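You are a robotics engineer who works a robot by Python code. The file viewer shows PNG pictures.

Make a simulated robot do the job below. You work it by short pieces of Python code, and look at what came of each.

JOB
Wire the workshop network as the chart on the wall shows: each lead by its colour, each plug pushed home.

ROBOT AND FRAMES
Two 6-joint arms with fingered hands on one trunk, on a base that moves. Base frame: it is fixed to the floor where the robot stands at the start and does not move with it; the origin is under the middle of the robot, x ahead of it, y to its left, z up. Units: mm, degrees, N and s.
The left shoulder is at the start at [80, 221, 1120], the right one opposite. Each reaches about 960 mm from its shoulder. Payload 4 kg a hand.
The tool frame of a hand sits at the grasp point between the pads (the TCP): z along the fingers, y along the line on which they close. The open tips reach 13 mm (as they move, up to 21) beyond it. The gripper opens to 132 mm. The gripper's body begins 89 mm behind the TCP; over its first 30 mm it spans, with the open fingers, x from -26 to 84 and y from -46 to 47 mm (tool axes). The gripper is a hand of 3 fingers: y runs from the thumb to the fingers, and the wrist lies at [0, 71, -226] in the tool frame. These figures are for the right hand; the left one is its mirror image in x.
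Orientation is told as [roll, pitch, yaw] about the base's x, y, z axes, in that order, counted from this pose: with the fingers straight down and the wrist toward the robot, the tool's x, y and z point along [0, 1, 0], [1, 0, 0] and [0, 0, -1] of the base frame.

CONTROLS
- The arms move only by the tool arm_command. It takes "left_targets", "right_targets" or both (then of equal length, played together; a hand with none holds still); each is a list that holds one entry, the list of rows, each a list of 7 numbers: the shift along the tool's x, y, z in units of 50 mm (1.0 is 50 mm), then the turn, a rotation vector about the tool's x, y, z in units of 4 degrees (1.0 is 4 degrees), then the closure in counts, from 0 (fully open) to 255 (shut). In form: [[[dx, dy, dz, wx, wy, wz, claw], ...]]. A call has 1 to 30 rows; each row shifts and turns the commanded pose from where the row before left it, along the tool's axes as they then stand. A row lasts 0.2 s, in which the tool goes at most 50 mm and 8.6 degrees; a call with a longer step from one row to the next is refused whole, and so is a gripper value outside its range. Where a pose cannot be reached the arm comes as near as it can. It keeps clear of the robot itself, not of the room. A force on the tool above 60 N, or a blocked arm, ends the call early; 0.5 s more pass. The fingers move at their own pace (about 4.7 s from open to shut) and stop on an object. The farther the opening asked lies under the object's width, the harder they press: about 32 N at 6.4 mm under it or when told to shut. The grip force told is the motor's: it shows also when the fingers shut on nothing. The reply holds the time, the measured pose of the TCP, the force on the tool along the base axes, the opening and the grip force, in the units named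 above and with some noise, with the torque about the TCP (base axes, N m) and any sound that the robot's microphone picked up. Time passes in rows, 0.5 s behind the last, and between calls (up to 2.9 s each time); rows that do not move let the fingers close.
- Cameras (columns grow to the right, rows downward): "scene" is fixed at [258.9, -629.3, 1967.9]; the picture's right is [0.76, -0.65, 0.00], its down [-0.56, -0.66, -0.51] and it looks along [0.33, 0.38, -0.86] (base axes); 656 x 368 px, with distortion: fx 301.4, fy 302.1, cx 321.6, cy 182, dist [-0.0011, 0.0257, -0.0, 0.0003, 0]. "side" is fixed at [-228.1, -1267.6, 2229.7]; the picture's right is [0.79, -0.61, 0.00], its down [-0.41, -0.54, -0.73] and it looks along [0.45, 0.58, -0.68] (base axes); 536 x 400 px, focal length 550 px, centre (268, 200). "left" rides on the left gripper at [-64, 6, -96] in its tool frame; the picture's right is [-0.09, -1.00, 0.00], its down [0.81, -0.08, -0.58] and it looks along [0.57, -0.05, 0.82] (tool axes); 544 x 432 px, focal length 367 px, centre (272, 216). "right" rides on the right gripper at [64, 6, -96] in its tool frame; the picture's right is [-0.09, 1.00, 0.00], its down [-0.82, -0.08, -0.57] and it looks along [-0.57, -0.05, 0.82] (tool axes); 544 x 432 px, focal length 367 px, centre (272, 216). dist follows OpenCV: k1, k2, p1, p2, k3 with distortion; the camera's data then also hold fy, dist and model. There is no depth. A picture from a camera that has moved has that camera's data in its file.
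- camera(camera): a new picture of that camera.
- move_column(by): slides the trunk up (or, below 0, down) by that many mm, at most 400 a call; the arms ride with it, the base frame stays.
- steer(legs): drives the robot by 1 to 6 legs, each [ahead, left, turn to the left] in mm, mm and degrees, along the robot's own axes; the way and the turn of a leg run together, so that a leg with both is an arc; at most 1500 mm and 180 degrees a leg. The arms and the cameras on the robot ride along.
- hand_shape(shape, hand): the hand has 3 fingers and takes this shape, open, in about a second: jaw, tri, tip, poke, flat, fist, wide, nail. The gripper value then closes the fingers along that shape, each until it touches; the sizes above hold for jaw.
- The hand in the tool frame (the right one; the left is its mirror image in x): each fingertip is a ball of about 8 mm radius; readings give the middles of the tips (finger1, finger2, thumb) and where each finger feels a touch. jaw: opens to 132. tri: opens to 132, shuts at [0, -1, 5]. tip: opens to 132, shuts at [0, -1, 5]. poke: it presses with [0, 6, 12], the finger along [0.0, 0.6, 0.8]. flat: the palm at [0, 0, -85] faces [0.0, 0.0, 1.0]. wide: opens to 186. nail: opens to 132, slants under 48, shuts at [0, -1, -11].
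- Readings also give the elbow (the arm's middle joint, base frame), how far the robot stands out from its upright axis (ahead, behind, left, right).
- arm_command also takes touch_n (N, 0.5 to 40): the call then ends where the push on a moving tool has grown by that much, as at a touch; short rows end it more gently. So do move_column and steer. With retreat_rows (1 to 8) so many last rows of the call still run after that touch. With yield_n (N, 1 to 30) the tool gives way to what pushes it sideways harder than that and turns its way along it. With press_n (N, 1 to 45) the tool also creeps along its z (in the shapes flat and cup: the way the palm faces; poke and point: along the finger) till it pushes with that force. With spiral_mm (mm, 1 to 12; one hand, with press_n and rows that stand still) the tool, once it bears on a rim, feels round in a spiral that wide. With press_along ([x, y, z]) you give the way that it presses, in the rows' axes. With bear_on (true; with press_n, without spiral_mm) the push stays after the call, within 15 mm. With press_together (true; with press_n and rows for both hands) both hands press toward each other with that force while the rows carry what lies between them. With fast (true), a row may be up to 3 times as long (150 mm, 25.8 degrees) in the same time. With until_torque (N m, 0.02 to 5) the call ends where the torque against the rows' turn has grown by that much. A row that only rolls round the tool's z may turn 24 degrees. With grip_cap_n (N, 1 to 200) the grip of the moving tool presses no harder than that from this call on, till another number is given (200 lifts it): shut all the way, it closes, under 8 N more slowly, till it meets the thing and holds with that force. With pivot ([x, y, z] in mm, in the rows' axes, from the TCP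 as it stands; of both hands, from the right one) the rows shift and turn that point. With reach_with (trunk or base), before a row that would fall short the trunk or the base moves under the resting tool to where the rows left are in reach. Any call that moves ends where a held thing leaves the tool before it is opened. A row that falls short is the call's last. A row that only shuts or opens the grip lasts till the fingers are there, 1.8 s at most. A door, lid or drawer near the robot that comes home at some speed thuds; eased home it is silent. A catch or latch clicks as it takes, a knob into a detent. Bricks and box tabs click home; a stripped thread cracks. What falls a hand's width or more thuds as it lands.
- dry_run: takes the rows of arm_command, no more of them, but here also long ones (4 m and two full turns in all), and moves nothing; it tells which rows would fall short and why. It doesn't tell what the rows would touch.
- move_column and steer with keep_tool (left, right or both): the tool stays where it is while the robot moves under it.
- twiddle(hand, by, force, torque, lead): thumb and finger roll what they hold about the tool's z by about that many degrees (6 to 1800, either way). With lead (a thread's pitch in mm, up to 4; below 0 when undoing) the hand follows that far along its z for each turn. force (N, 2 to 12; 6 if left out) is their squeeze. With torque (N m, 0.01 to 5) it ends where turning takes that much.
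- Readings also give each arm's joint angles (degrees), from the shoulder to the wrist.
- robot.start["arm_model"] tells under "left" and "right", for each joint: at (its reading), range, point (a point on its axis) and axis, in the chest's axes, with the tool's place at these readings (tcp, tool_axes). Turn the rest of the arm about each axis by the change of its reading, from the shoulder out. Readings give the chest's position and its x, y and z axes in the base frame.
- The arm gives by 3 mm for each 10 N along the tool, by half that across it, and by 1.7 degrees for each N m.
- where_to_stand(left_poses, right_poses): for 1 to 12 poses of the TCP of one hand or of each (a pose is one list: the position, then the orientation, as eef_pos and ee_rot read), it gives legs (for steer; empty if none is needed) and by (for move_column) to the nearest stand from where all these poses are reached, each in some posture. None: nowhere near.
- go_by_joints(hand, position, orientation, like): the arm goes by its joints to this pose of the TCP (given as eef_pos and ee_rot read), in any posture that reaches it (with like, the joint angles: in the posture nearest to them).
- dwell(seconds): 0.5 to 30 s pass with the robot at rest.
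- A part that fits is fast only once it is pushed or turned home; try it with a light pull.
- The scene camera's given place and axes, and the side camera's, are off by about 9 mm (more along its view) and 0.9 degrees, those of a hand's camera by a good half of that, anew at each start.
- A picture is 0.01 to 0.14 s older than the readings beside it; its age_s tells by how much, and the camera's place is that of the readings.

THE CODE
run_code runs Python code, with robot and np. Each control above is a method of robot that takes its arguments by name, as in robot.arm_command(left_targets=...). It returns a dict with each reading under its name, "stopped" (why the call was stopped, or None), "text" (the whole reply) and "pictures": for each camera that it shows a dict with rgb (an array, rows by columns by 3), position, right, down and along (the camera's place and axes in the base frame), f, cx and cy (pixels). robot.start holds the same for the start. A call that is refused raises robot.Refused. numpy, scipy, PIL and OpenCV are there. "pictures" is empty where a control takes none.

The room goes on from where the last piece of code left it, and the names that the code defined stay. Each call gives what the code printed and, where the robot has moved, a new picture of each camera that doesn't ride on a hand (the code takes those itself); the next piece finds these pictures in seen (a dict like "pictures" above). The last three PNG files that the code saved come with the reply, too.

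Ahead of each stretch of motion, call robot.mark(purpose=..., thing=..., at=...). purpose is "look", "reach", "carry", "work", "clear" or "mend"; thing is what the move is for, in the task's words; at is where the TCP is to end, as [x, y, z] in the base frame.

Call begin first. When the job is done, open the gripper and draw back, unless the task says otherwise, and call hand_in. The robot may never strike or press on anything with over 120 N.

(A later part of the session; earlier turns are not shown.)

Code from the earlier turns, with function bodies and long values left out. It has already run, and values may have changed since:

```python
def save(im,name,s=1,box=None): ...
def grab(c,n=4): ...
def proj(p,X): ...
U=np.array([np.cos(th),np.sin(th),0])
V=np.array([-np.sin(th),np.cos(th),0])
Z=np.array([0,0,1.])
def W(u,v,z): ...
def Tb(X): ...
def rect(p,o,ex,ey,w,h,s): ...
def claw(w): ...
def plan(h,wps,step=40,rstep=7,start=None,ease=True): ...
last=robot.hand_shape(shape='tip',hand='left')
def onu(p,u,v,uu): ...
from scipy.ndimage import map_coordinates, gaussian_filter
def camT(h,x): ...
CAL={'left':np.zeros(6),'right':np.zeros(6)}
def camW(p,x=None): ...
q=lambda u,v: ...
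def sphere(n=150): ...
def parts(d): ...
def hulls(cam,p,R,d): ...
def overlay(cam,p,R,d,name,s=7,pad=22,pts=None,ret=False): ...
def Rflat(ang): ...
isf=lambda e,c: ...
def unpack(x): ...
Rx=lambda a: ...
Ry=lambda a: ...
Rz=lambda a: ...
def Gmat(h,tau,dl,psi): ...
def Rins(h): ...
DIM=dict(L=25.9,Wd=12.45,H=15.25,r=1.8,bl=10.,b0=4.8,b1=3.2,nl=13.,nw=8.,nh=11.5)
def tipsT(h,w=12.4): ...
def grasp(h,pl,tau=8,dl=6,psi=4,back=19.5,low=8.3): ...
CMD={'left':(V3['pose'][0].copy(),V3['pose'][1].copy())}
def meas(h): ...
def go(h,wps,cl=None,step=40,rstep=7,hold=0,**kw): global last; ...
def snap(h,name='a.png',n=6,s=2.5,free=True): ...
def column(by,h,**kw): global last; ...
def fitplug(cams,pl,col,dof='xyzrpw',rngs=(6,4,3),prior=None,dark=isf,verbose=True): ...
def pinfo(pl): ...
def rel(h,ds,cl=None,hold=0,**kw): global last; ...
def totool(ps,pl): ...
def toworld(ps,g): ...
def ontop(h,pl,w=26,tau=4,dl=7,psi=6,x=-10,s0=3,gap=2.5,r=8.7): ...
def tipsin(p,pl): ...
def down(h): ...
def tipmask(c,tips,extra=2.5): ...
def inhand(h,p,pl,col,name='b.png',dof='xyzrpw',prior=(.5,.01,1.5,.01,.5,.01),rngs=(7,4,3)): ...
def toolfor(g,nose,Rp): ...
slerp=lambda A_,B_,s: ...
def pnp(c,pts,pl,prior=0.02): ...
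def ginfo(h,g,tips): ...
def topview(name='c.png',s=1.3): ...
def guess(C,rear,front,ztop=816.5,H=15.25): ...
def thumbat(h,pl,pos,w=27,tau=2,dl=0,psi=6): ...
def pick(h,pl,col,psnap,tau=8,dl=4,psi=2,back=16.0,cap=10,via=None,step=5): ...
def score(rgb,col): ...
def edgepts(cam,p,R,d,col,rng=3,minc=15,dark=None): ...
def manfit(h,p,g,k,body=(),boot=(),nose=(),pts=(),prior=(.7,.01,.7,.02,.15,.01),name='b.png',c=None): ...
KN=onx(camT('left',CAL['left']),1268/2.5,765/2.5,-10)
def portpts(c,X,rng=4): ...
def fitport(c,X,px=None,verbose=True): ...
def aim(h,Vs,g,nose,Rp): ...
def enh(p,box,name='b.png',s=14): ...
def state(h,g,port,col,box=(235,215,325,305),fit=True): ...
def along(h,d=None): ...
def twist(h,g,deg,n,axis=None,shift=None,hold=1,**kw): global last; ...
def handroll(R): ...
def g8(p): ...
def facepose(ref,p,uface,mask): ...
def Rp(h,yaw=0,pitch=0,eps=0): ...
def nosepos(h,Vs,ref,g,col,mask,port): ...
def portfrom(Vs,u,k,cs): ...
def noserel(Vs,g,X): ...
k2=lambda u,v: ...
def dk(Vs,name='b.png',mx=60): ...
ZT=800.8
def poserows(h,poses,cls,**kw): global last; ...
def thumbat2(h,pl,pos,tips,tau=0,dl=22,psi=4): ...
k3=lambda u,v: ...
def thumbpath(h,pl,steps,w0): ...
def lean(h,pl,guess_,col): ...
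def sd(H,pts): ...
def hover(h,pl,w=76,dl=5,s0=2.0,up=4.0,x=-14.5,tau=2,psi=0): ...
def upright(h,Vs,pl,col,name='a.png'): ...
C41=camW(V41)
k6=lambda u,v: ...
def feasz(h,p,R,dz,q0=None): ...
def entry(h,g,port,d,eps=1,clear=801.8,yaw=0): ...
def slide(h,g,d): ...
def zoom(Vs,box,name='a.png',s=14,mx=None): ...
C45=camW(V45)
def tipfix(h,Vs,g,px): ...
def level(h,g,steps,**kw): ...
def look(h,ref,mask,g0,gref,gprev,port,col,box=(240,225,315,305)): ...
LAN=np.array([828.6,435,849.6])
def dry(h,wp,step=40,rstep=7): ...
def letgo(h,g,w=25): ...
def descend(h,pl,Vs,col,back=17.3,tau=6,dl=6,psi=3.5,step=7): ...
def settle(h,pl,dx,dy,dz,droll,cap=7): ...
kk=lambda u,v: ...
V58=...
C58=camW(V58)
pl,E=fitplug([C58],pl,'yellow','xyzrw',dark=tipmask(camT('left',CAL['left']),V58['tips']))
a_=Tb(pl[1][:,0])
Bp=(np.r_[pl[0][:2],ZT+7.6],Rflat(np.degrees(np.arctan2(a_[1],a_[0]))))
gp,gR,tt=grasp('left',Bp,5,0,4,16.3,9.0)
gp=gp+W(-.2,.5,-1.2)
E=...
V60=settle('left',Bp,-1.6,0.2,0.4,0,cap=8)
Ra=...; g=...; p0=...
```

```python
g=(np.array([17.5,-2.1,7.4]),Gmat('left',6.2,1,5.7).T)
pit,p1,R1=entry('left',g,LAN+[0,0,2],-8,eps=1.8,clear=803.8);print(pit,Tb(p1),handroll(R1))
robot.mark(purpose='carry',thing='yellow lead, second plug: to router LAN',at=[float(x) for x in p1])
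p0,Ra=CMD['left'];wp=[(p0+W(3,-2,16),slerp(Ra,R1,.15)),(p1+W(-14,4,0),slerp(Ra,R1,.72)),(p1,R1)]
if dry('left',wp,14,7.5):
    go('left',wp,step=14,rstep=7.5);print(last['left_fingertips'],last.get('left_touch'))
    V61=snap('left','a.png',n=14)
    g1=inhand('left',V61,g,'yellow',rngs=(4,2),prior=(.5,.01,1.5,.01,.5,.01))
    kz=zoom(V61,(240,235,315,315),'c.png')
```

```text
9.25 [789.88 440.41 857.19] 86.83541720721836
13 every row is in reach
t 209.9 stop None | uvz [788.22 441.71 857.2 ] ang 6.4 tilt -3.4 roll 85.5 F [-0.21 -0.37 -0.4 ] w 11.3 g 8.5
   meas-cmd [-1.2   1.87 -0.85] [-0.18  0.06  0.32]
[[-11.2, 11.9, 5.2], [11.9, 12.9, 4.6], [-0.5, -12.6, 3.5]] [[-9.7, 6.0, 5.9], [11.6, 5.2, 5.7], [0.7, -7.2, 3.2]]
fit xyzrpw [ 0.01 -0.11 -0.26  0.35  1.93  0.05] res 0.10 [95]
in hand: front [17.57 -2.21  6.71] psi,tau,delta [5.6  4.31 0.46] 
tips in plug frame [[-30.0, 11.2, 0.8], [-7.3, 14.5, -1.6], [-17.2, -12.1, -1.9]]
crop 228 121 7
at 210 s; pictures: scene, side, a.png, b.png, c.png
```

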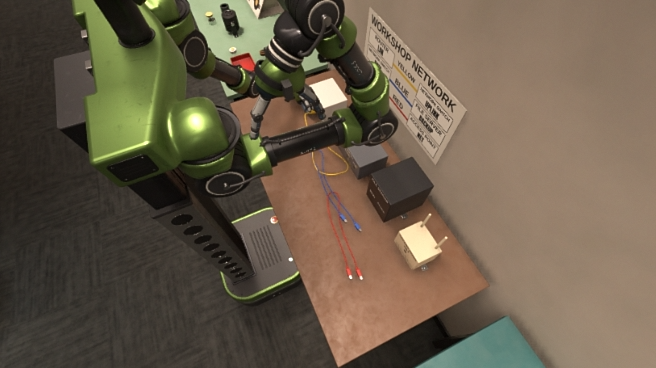

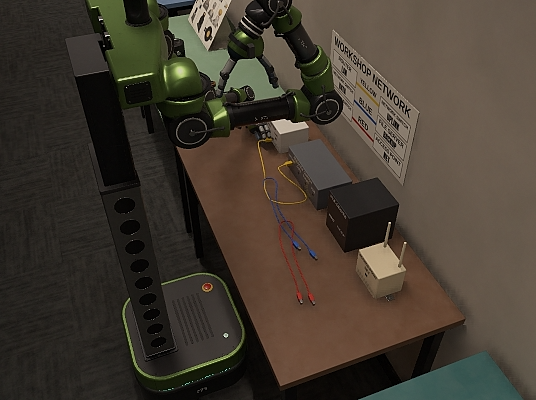

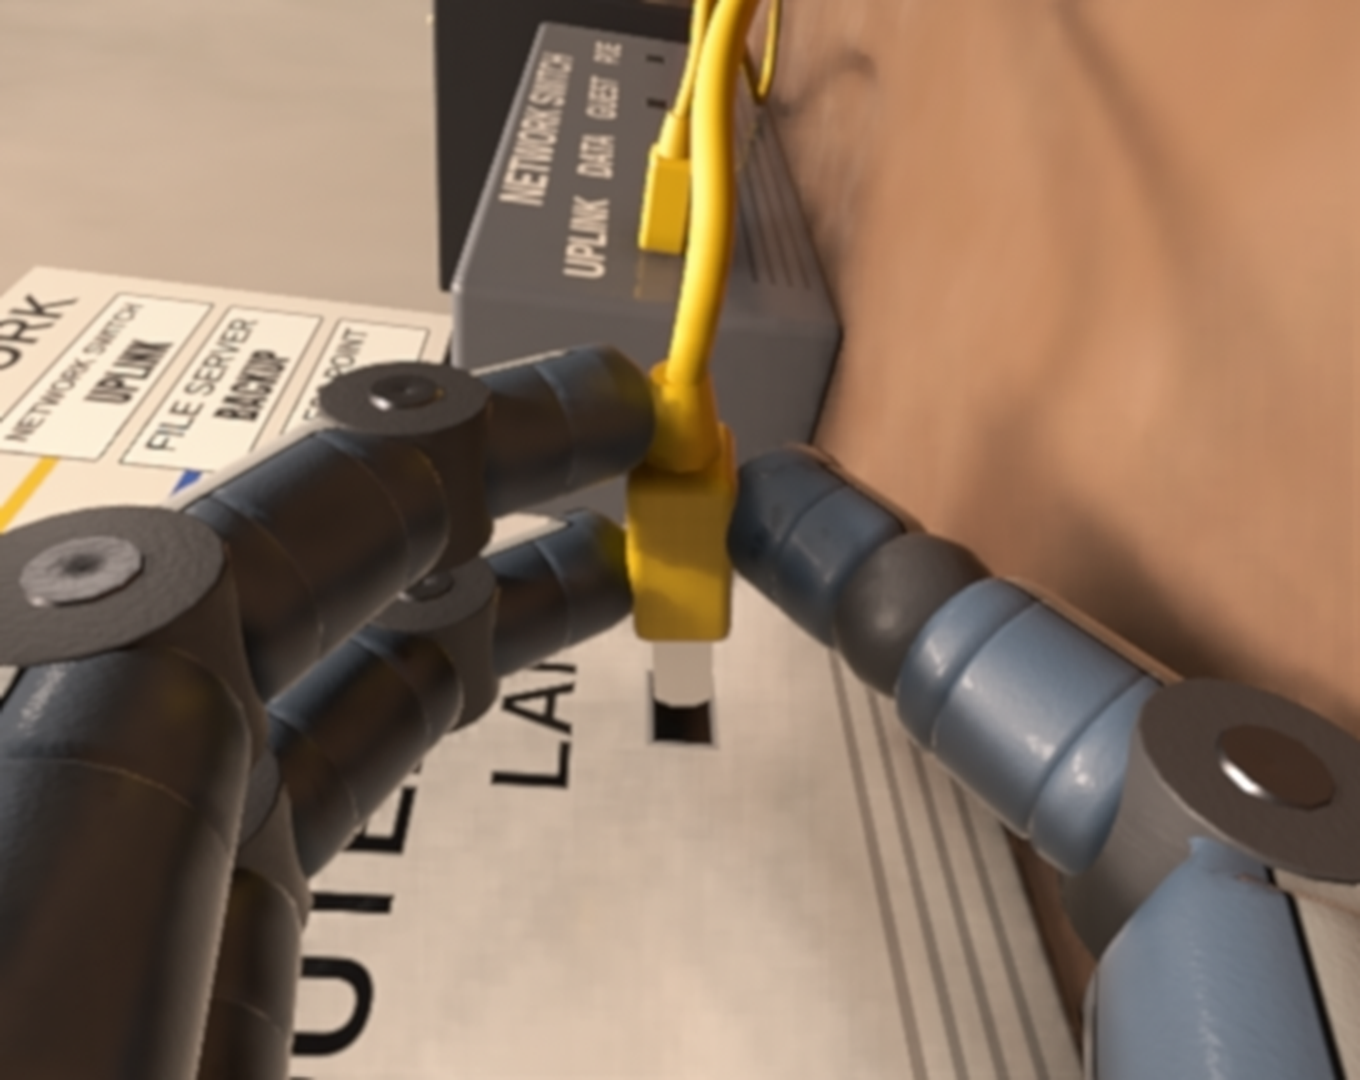

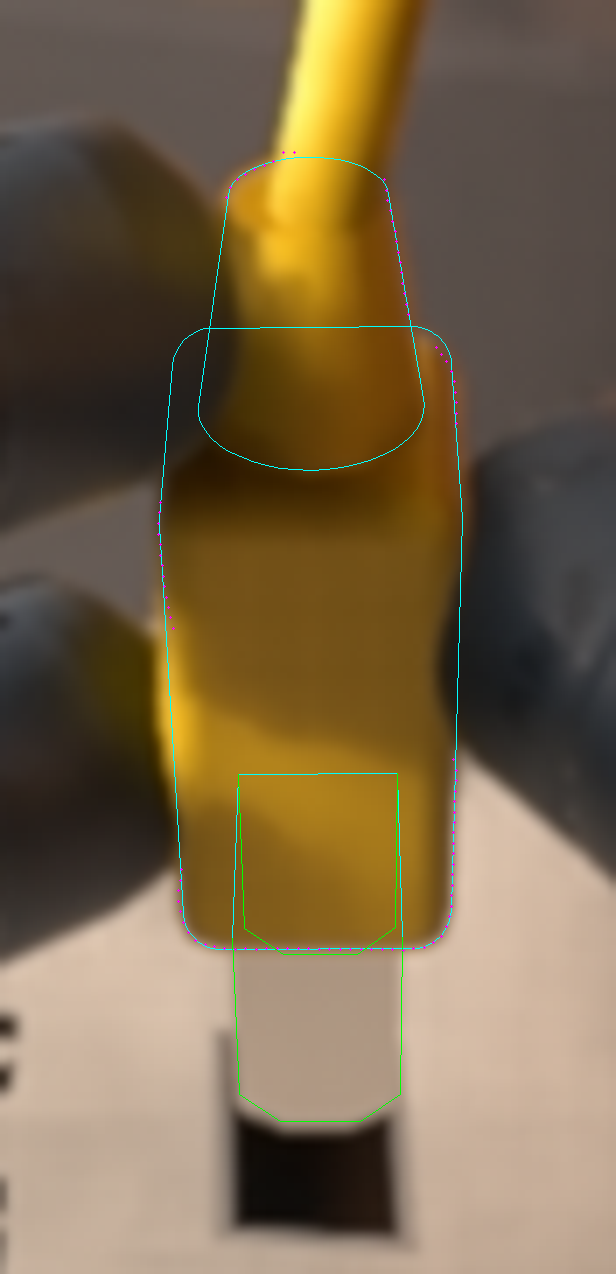

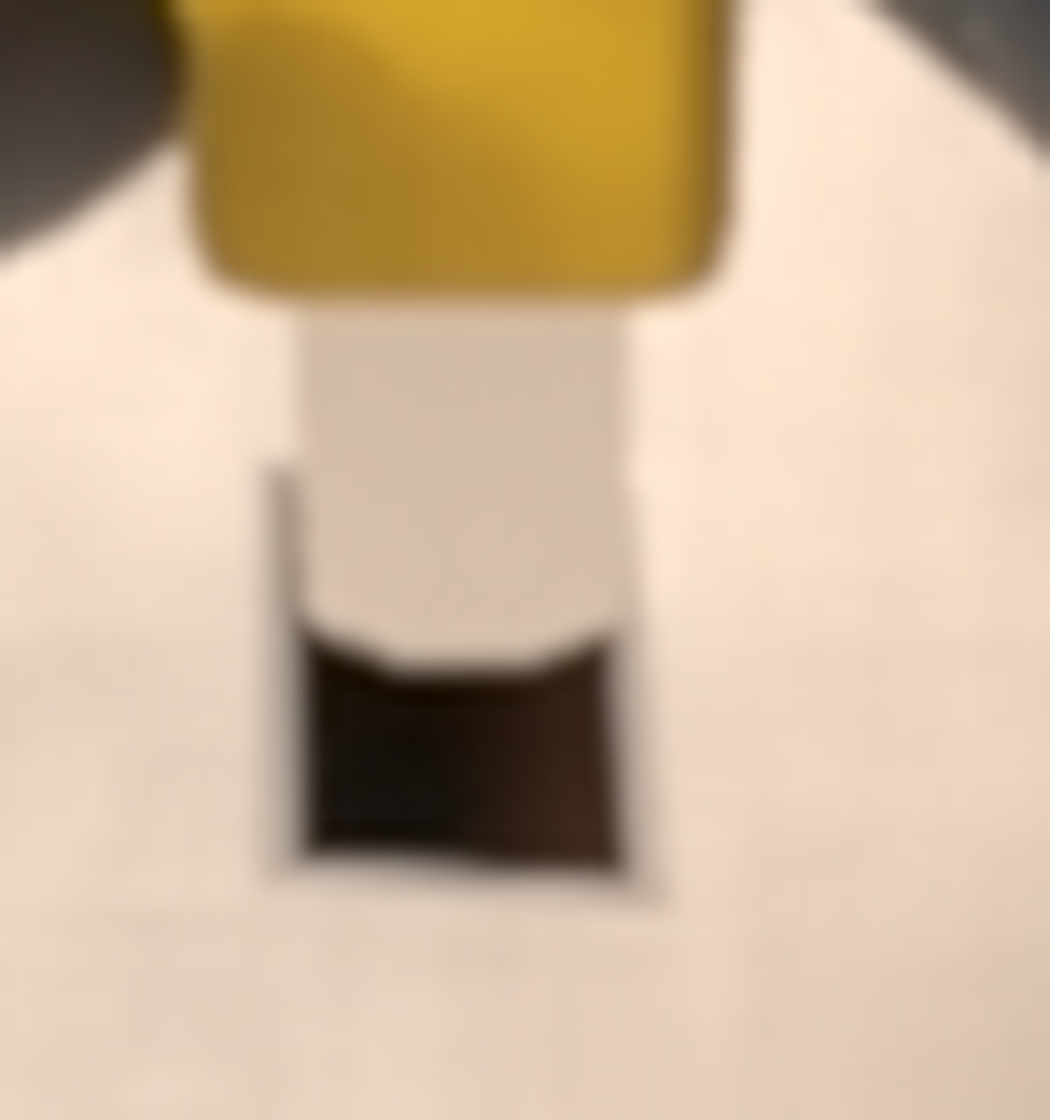

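```python
from scipy.signal import find_peaks
def vents(c,u,v0,v1,z0=797,z1=835):
    im=rect(c,W(u,v0,z0),V,Z,v1-v0,z1-z0,10).mean(2);pr=im.mean(1);d=gaussian_filter(pr,25)-gaussian_filter(pr,1.5)
    pk,_=find_peaks(d,height=d[40:].max()*.35,distance=18);return (z0+pk/10).round(1)
print('switch V45',vents(C45,830.6,272,279),vents(C45,830.6,150,180));print('switch V41',vents(C41,830.6,200,260))
C61=camW(V61);print(Tb(V61['pose'][0]),Tb(CMD['left'][0]))
for u_ in (827.6,828.6,829.6,830.6):
    print(u_,vents(C61,u_,450,468),[onu(C61,*kz(*x),u_)[1:].round(2).tolist() for x in [(302,858),(630,880),(262,458),(262,883),(668,908)]],fitport(C61,[u_,435,849.6],verbose=False))
print('POE,GUEST',[onu(C61,*q(*x),830.6).round(1) for x in ((655,59),(656,103))])
noserel(V61,g1,LAN)
w=toworld(V61['pose'],g1);print([((proj(C61,w[0]+w[1]@np.array(x))[0]-[240,235])*14).round(0) for x in [(11,4,-5.75),(13,2,-5.75),(13,-2,-5.75),(11,-4,-5.75),(3,4,-5.75),(3,-4,-5.75)]])
```

```text
switch V45 [803.7 823.4] [802.1 808.2 813.3 818.3 823.5]
switch V41 [802.3 808.2 813.3 818.4 823.5]
[789.28 441.35 856.77] [789.88 440.41 857.19]
827.6 [804.  809.9 814.8 819.7 824.8] [[444.06, 854.61], [444.06, 846.01], [430.63, 855.61], [444.92, 855.65], [444.86, 845.05]] [827.6  435.43 849.83]
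828.6 [803.4 809.4 814.3 819.3 824.3] [[443.31, 854.47], [443.31, 845.79], [429.76, 855.48], [444.18, 855.52], [444.12, 844.83]] [828.6  436.86 850.14]
829.6 [802.8 808.8 813.8 818.8 823.9] [[442.56, 854.33], [442.56, 845.57], [428.88, 855.36], [443.44, 855.39], [443.38, 844.6]] [829.6  434.8  849.98]
830.6 [802.2 808.3 813.3 818.3 823.5] [[441.81, 854.2], [441.81, 845.36], [428.01, 855.23], [442.7, 855.27], [442.64, 844.38]] [830.6  435.29 849.83]
POE,GUEST [array([830.6,  54.4, 850.4]), array([830.6, 123.2, 850.6])]
plug front [807.28 436.73 853.16] ang 2.2 pitch -9.2 roll 87.7
nose-port [-8.49  2.23  1.49]
[array([310., 593.]), array([392., 646.]), array([551., 645.]), array([632., 591.]), array([300., 367.]), array([635., 365.])]
at 210 s; pictures: none, as the robot has not moved
```

```python
LAN=np.array([830.45,435.45,849.8]);g=(np.array([17.55,-2.2,6.87]),Gmat('left',5,.5,5.6).T);noserel(V61,g,LAN)
def feed(h,Vs,g,port,name,eps=1.7,dv=0,dz=0.2,clear=801.6,deep=6):
    pit,_,_=entry(h,g,port,0,eps=eps,clear=clear)
    p,R=aim(h,Vs,g,port+[-2,dv,dz],Rp(h,0,pit,eps));p0,Ra=CMD[h];print('pitch',pit,Tb(p-p0))
    robot.mark(purpose='work',thing=name,at=[float(x) for x in p+15*U])
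    d=Tb(p-p0);fr=(.45,.8,1) if d[0]>5 else (.6,1)
    poserows(h,[(p0+W(d[0]*f,*(d[1:]*min(1,f*1.4))),slerp(Ra,R,min(1,f*1.4))) for f in fr]+[(p+(i+1)*W(1.3,0,-.065),R) for i in range(int(round((deep+2)/1.3)))],255,touch_n=5)
    print(last[h+'_fingertips'],last.get(h+'_touch'),Tb(last[h+'_wrist_torque']));return pit
pit=feed('left',V61,g,LAN,'yellow lead, second plug: push home in router LAN')
m61=np.zeros((432,544),np.uint8);m61[280:425,110:232]=1;m61[300:425,345:420]=1
V62,g2,gg=look('left',V61,m61,g,g1,g1,LAN,'yellow',box=(240,235,315,315))
```

```text
plug front [807.28 436.56 853.17] ang 1.5 pitch -9.2 roll 87.8
nose-port [-10.34   1.46   1.29]
pitch 9.5 [ 8.59 -0.62 -1.  ]
t 212.2 stop stopped in row 9 (left hand): the force on the tool changed by as much as was asked; the commanded pose now lies on the row's line, as far along as the tool got | uvz [800.79 441.07 854.6 ] ang 4.5 tilt -3.5 roll 85.6 F [-3.46  0.46  2.7 ] w 11.2 g 8.1
   meas-cmd [-5.78  2.45 -2.06]
[[-12.1, 11.1, 5.4], [11.9, 12.9, 4.6], [-0.5, -12.6, 3.5]] [[-7.9, 5.9, 5.5], [10.1, 5.7, 4.4], [0.1, -5.6, 2.5]] [ 0.04 -0.05 -0.01]
fit xyzrpw [-0.49  0.27 -0.01 -0.17  0.34  1.92] res 0.09 [93]
in hand: front [17.15 -1.47  6.58] psi,tau,delta [3.69 3.95 0.6 ] 
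tips in plug frame [[-30.0, 10.7, 1.0], [-6.3, 14.0, -1.5], [-17.1, -12.2, -2.0]]
crop 229 119 7
[801.21 441.32 853.94] [800.48 442.24 853.75] 6.913102511000673 45
plug front [818.72 436.03 851.37] ang 0.7 pitch -6.5 roll 87.9
nose-port [1.18 0.75 0.1 ]
at 212 s; pictures: scene, side, b.png, a.png
```

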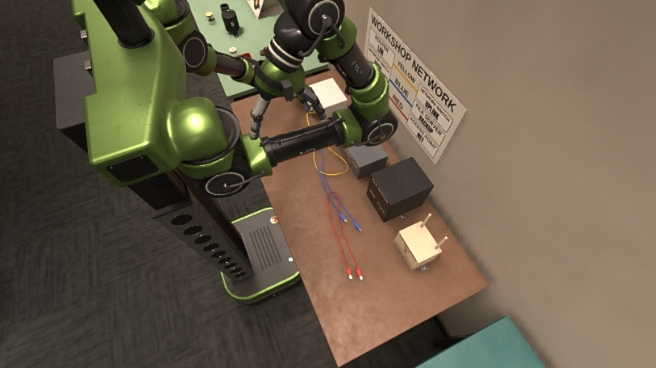

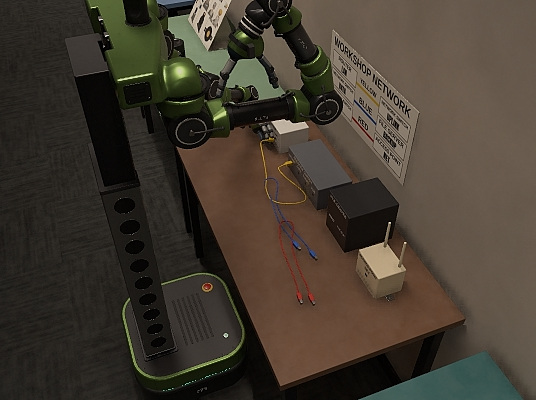

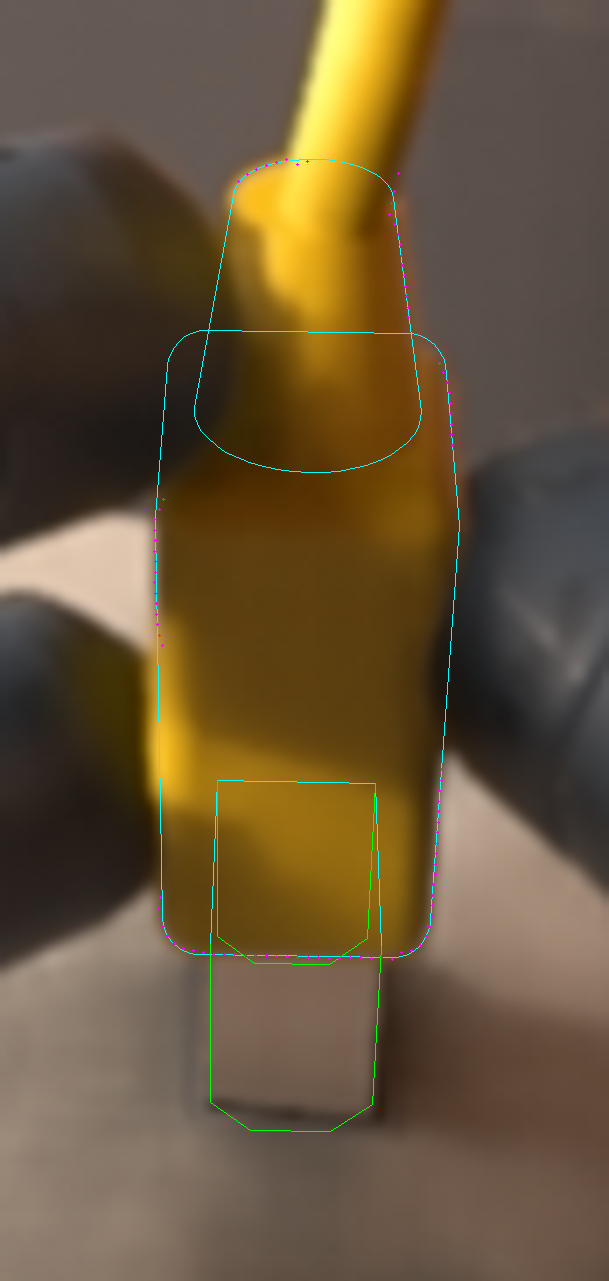

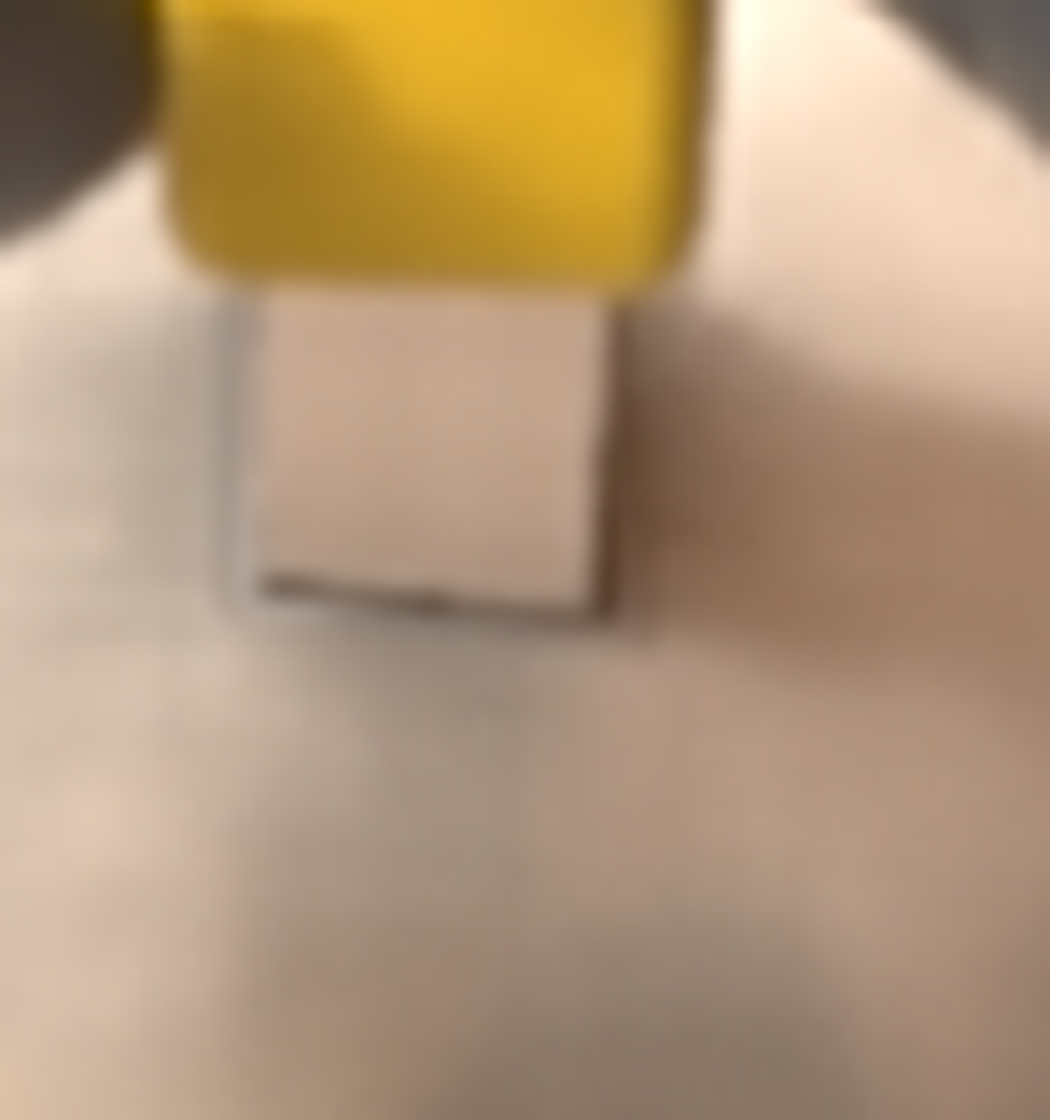

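```python
level('left',g,[(0.6+1.15*i,0,min(.7,.25*i),0.85*i,0.55*i) for i in range(1,7)],touch_n=10,grip_cap_n=10)
def look2(h,gprev,port,col,box=(240,230,315,310)):
    Vs=snap(h,None,n=12,free=False);gn=inhand(h,Vs,gprev,col,rngs=(3,2));noserel(Vs,gn,port);zoom(Vs,box);print('knuckle',((Vs['pose'][0]+Vs['pose'][1]@KN)[2]-9.4).round(1));return Vs,gn
V63,g3=look2('left',g2,LAN,'yellow')
```

```text
t 214.2 stop None | uvz [803.98 440.12 851.6 ] ang 4.7 tilt 1.6 roll 84.2 F [-10.77   1.26   0.1 ] w 10.2 g 9.6
   meas-cmd [-2.01 -0.56 -0.49]
[[-12.1, 11.1, 5.4], [12.3, 11.3, 4.8], [-0.2, -13.9, 3.0]] [[-8.2, 5.8, 5.4], [11.2, 5.2, 4.9], [0.1, -6.4, 3.4]] [-0.06 -0.04 -0.04]
[]
fit xyzrpw [-0.32 -0.37 -0.01 -3.31  2.39 -0.47] res 0.19 [98]
in hand: front [16.83 -1.94  6.01] psi,tau,delta [4.3  1.34 3.73] 
tips in plug frame [[-29.8, 10.8, 0.9], [-5.5, 12.9, -0.2], [-16.2, -13.0, -3.4]]
crop 230 117 7
plug front [822.9  437.   849.72] ang 3.5 pitch -2.8 roll 88.2
nose-port [ 5.41  2.36 -0.71]
knuckle 800.3
at 214 s; pictures: scene, side, b.png, a.png
```

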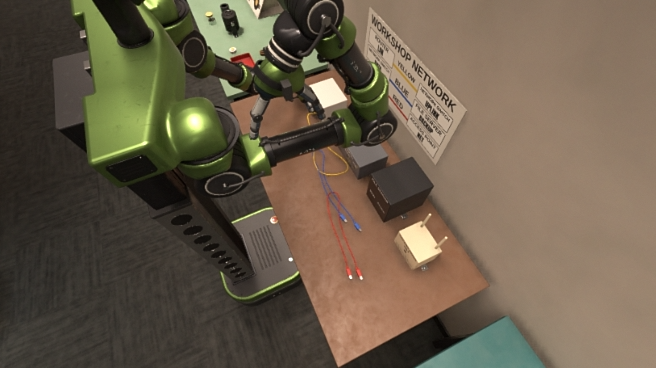

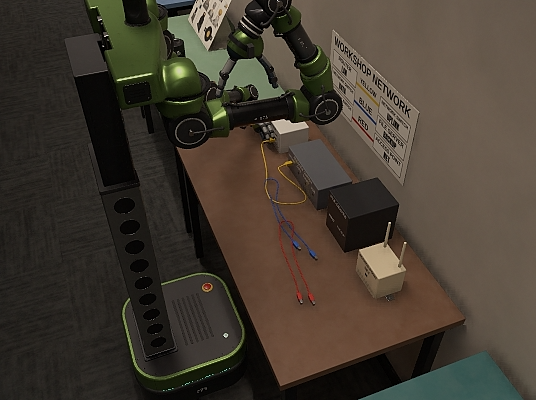

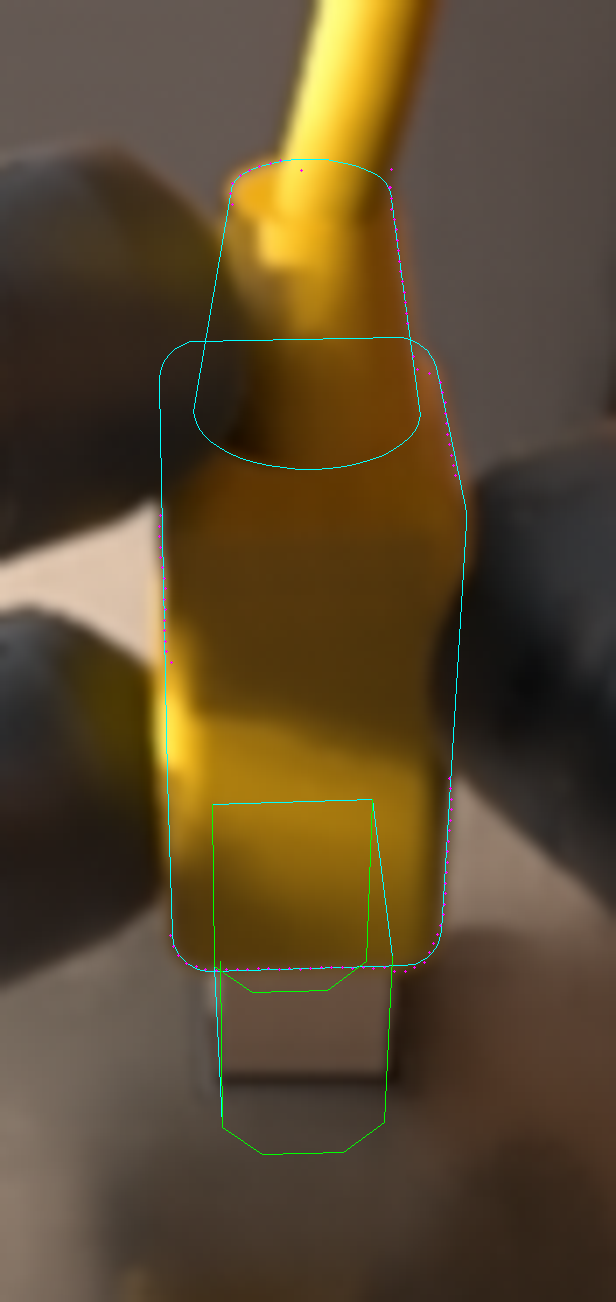

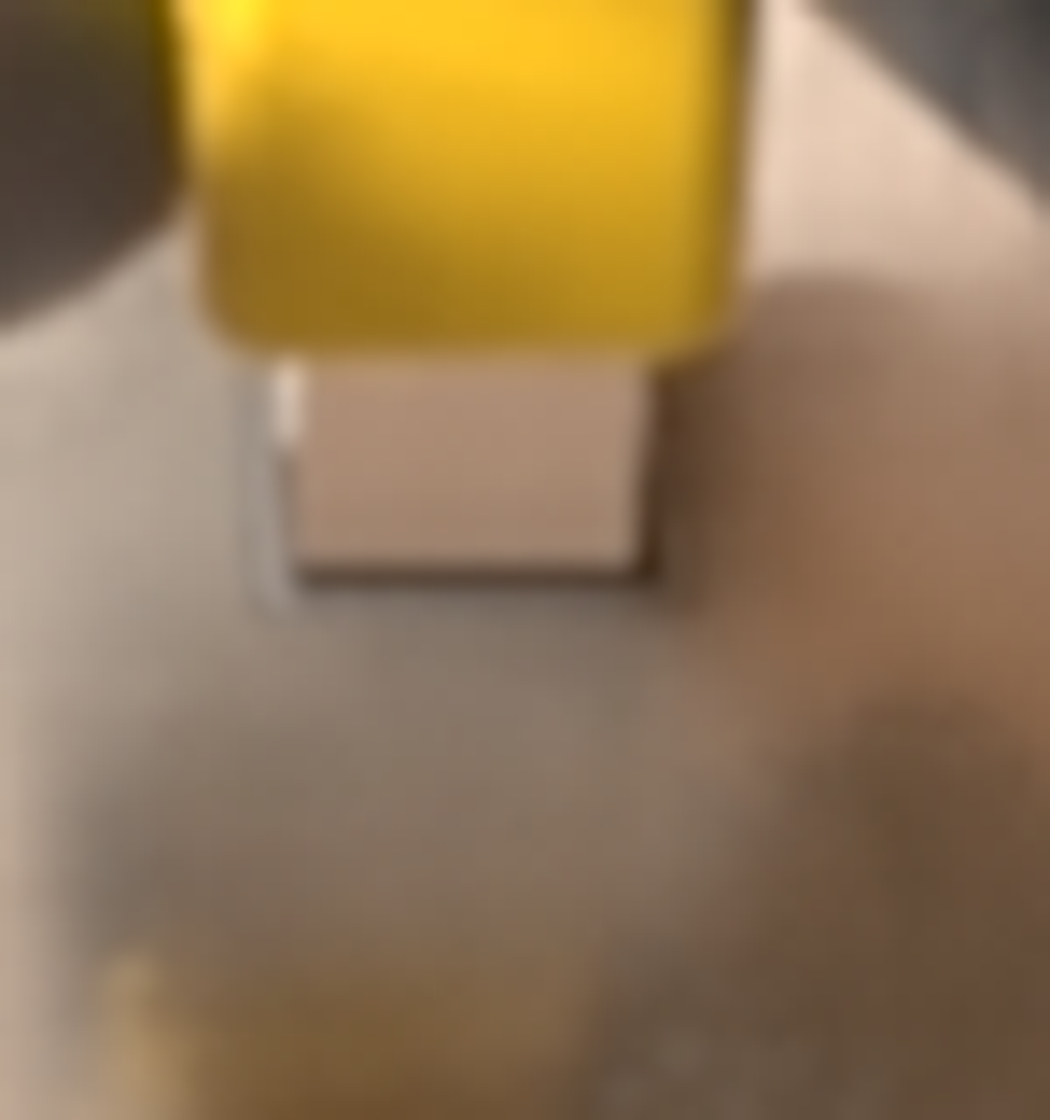

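```python
level('left',g,[(1.45*i-.8,0.15*min(i,5),0.04*i,0.55*min(i,4),0.7*min(i,4)) for i in range(1,11)],touch_n=14,grip_cap_n=18)
V64,g4=look2('left',g3,LAN,'yellow')
```

```text
t 217.0 stop stopped in row 10 (left hand): the force on the tool changed by as much as was asked; the commanded pose now lies on the row's line, as far along as the tool got | uvz [811.44 442.06 850.3 ] ang 4.0 tilt 3.8 roll 80.9 F [-7.42  2.64 -0.3 ] w 10.8 g 18.2
   meas-cmd [-9.33 -0.43 -0.88]
[[-12.3, 9.8, 4.1], [12.3, 11.3, 4.1], [0.0, -12.8, 3.0]] [[-8.9, 6.2, 5.1], [12.6, 6.3, 5.5], [-0.8, -6.9, 3.5]] [-0.07 -0.06 -0.11]
['heard: snap', "stopped in row 10 (left hand): the force on the tool changed by as much as was asked; the commanded pose now lies on the row's line, as far along as the tool got"]
fit xyzrpw [ 0.7   0.07  0.72  0.57 -0.39  0.56] res 0.28 [82]
in hand: front [17.52 -1.75  6.83] psi,tau,delta [3.73 1.77 3.19] 
tips in plug frame [[-30.6, 9.7, -1.2], [-6.1, 12.8, -1.8], [-16.9, -11.9, -3.9]]
crop 230 119 7
plug front [829.94 436.86 849.41] ang 2.6 pitch -0.1 roll 84.9
nose-port [12.48  2.01 -0.41]
knuckle 801.7
at 217 s; pictures: scene, side, b.png, a.png
```

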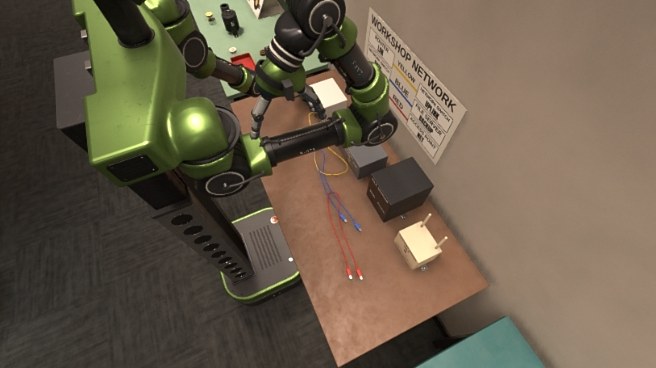

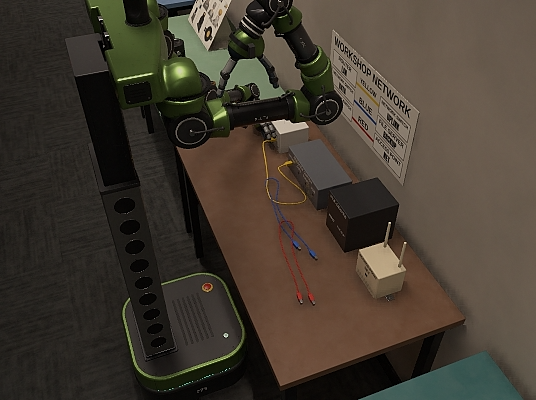

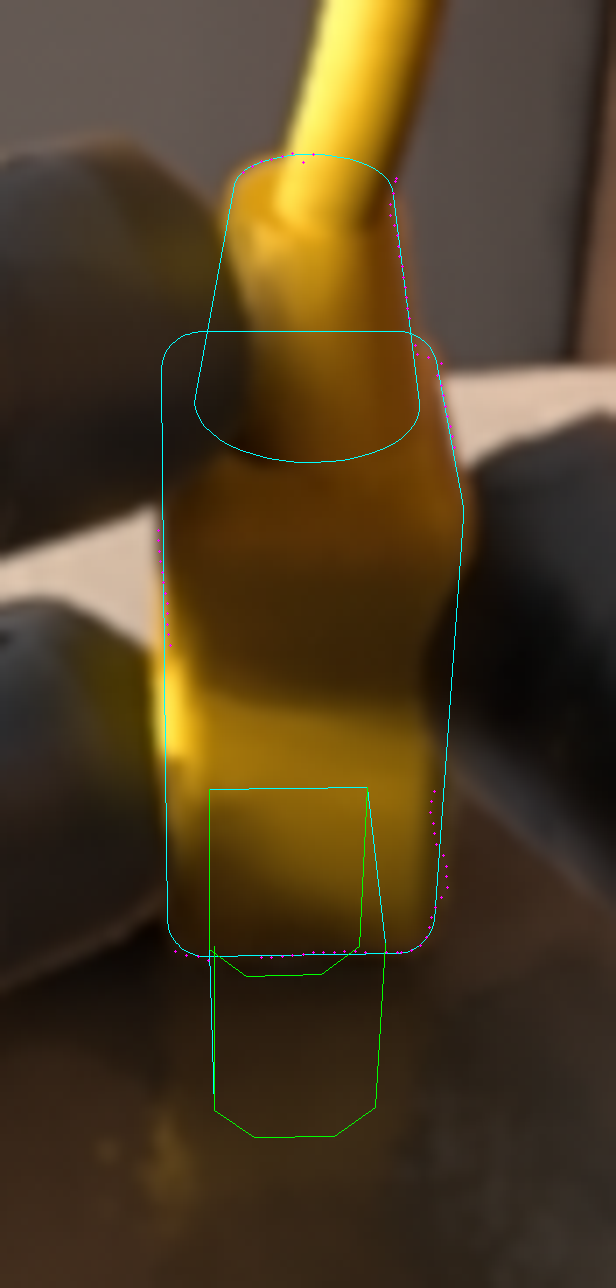

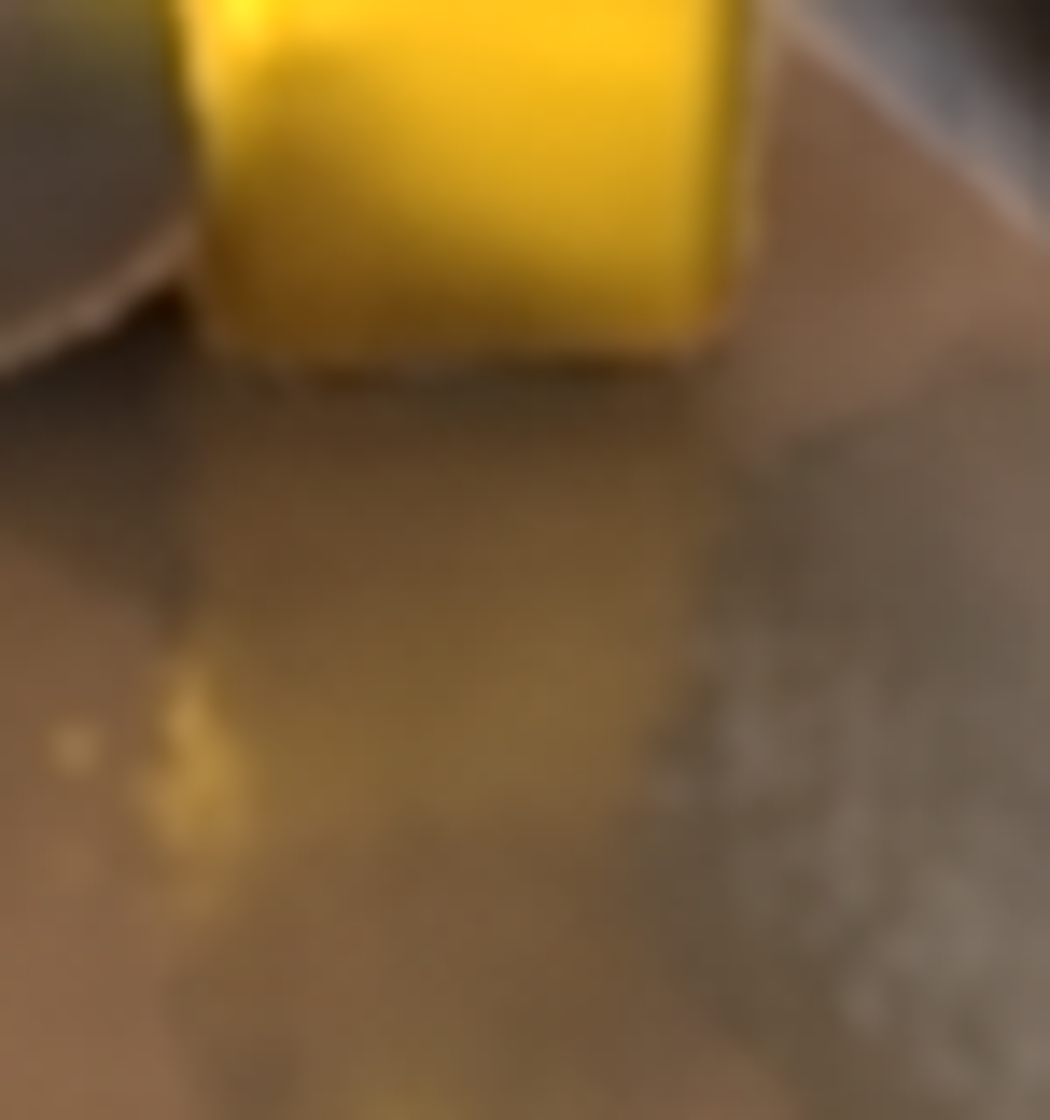

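```python
robot.mark(purpose='work',thing='yellow lead, second plug: light pull to check it',at=[float(x) for x in CMD['left'][0]-U])
level('left',g,[(-3,.3,0,0,.3),(-5.5,.4,0,0,.5),(-6.5,.4,0,0,.5)])
F=Tb(last['left_contact_force'])
if F[0]>2:
    robot.mark(purpose='clear',thing='yellow lead, second plug',at=[float(x) for x in CMD['left'][0]+W(-17,30,18)])
    letgo('left',g)
    V65=snap('left','a.png')
def topview2(name='c.png',s=1.5,o=(900,480),wh=(950,420)):
    a=rect(grab('scene',8),W(*o,805),-V,-U,*wh,s);b=rect(grab('side',8),W(*o,805),-V,-U,*wh,s)
    save(np.vstack([a,(b*1.5).clip(0,255)]),name)
topview2()
```

```text
t 218.0 stop None | uvz [810.93 440.56 852.7 ] ang 5.1 tilt 4.1 roll 80.5 F [ 7.42  0.27 -3.9 ] w 10.9 g 17.8
   meas-cmd [ 5.54 -1.08  1.43]
[[-12.3, 9.8, 4.1], [11.7, 9.9, 3.8], [0.1, -13.9, 3.1]] [[-9.6, 5.2, 5.3], [11.2, 5.2, 5.0], [0.4, -8.2, 2.9]] [-0.01  0.06 -0.01]
[]
t 219.9 stop None | uvz [788.58 466.79 873.7 ] ang 2.2 tilt 5.7 roll 49.6 F [-0.29 -0.81 -0.6 ] w 23.8 g 0.0
   meas-cmd [ 0.86 -2.46  2.29]
None
at 220 s; pictures: scene, side, a.png, c.png
```

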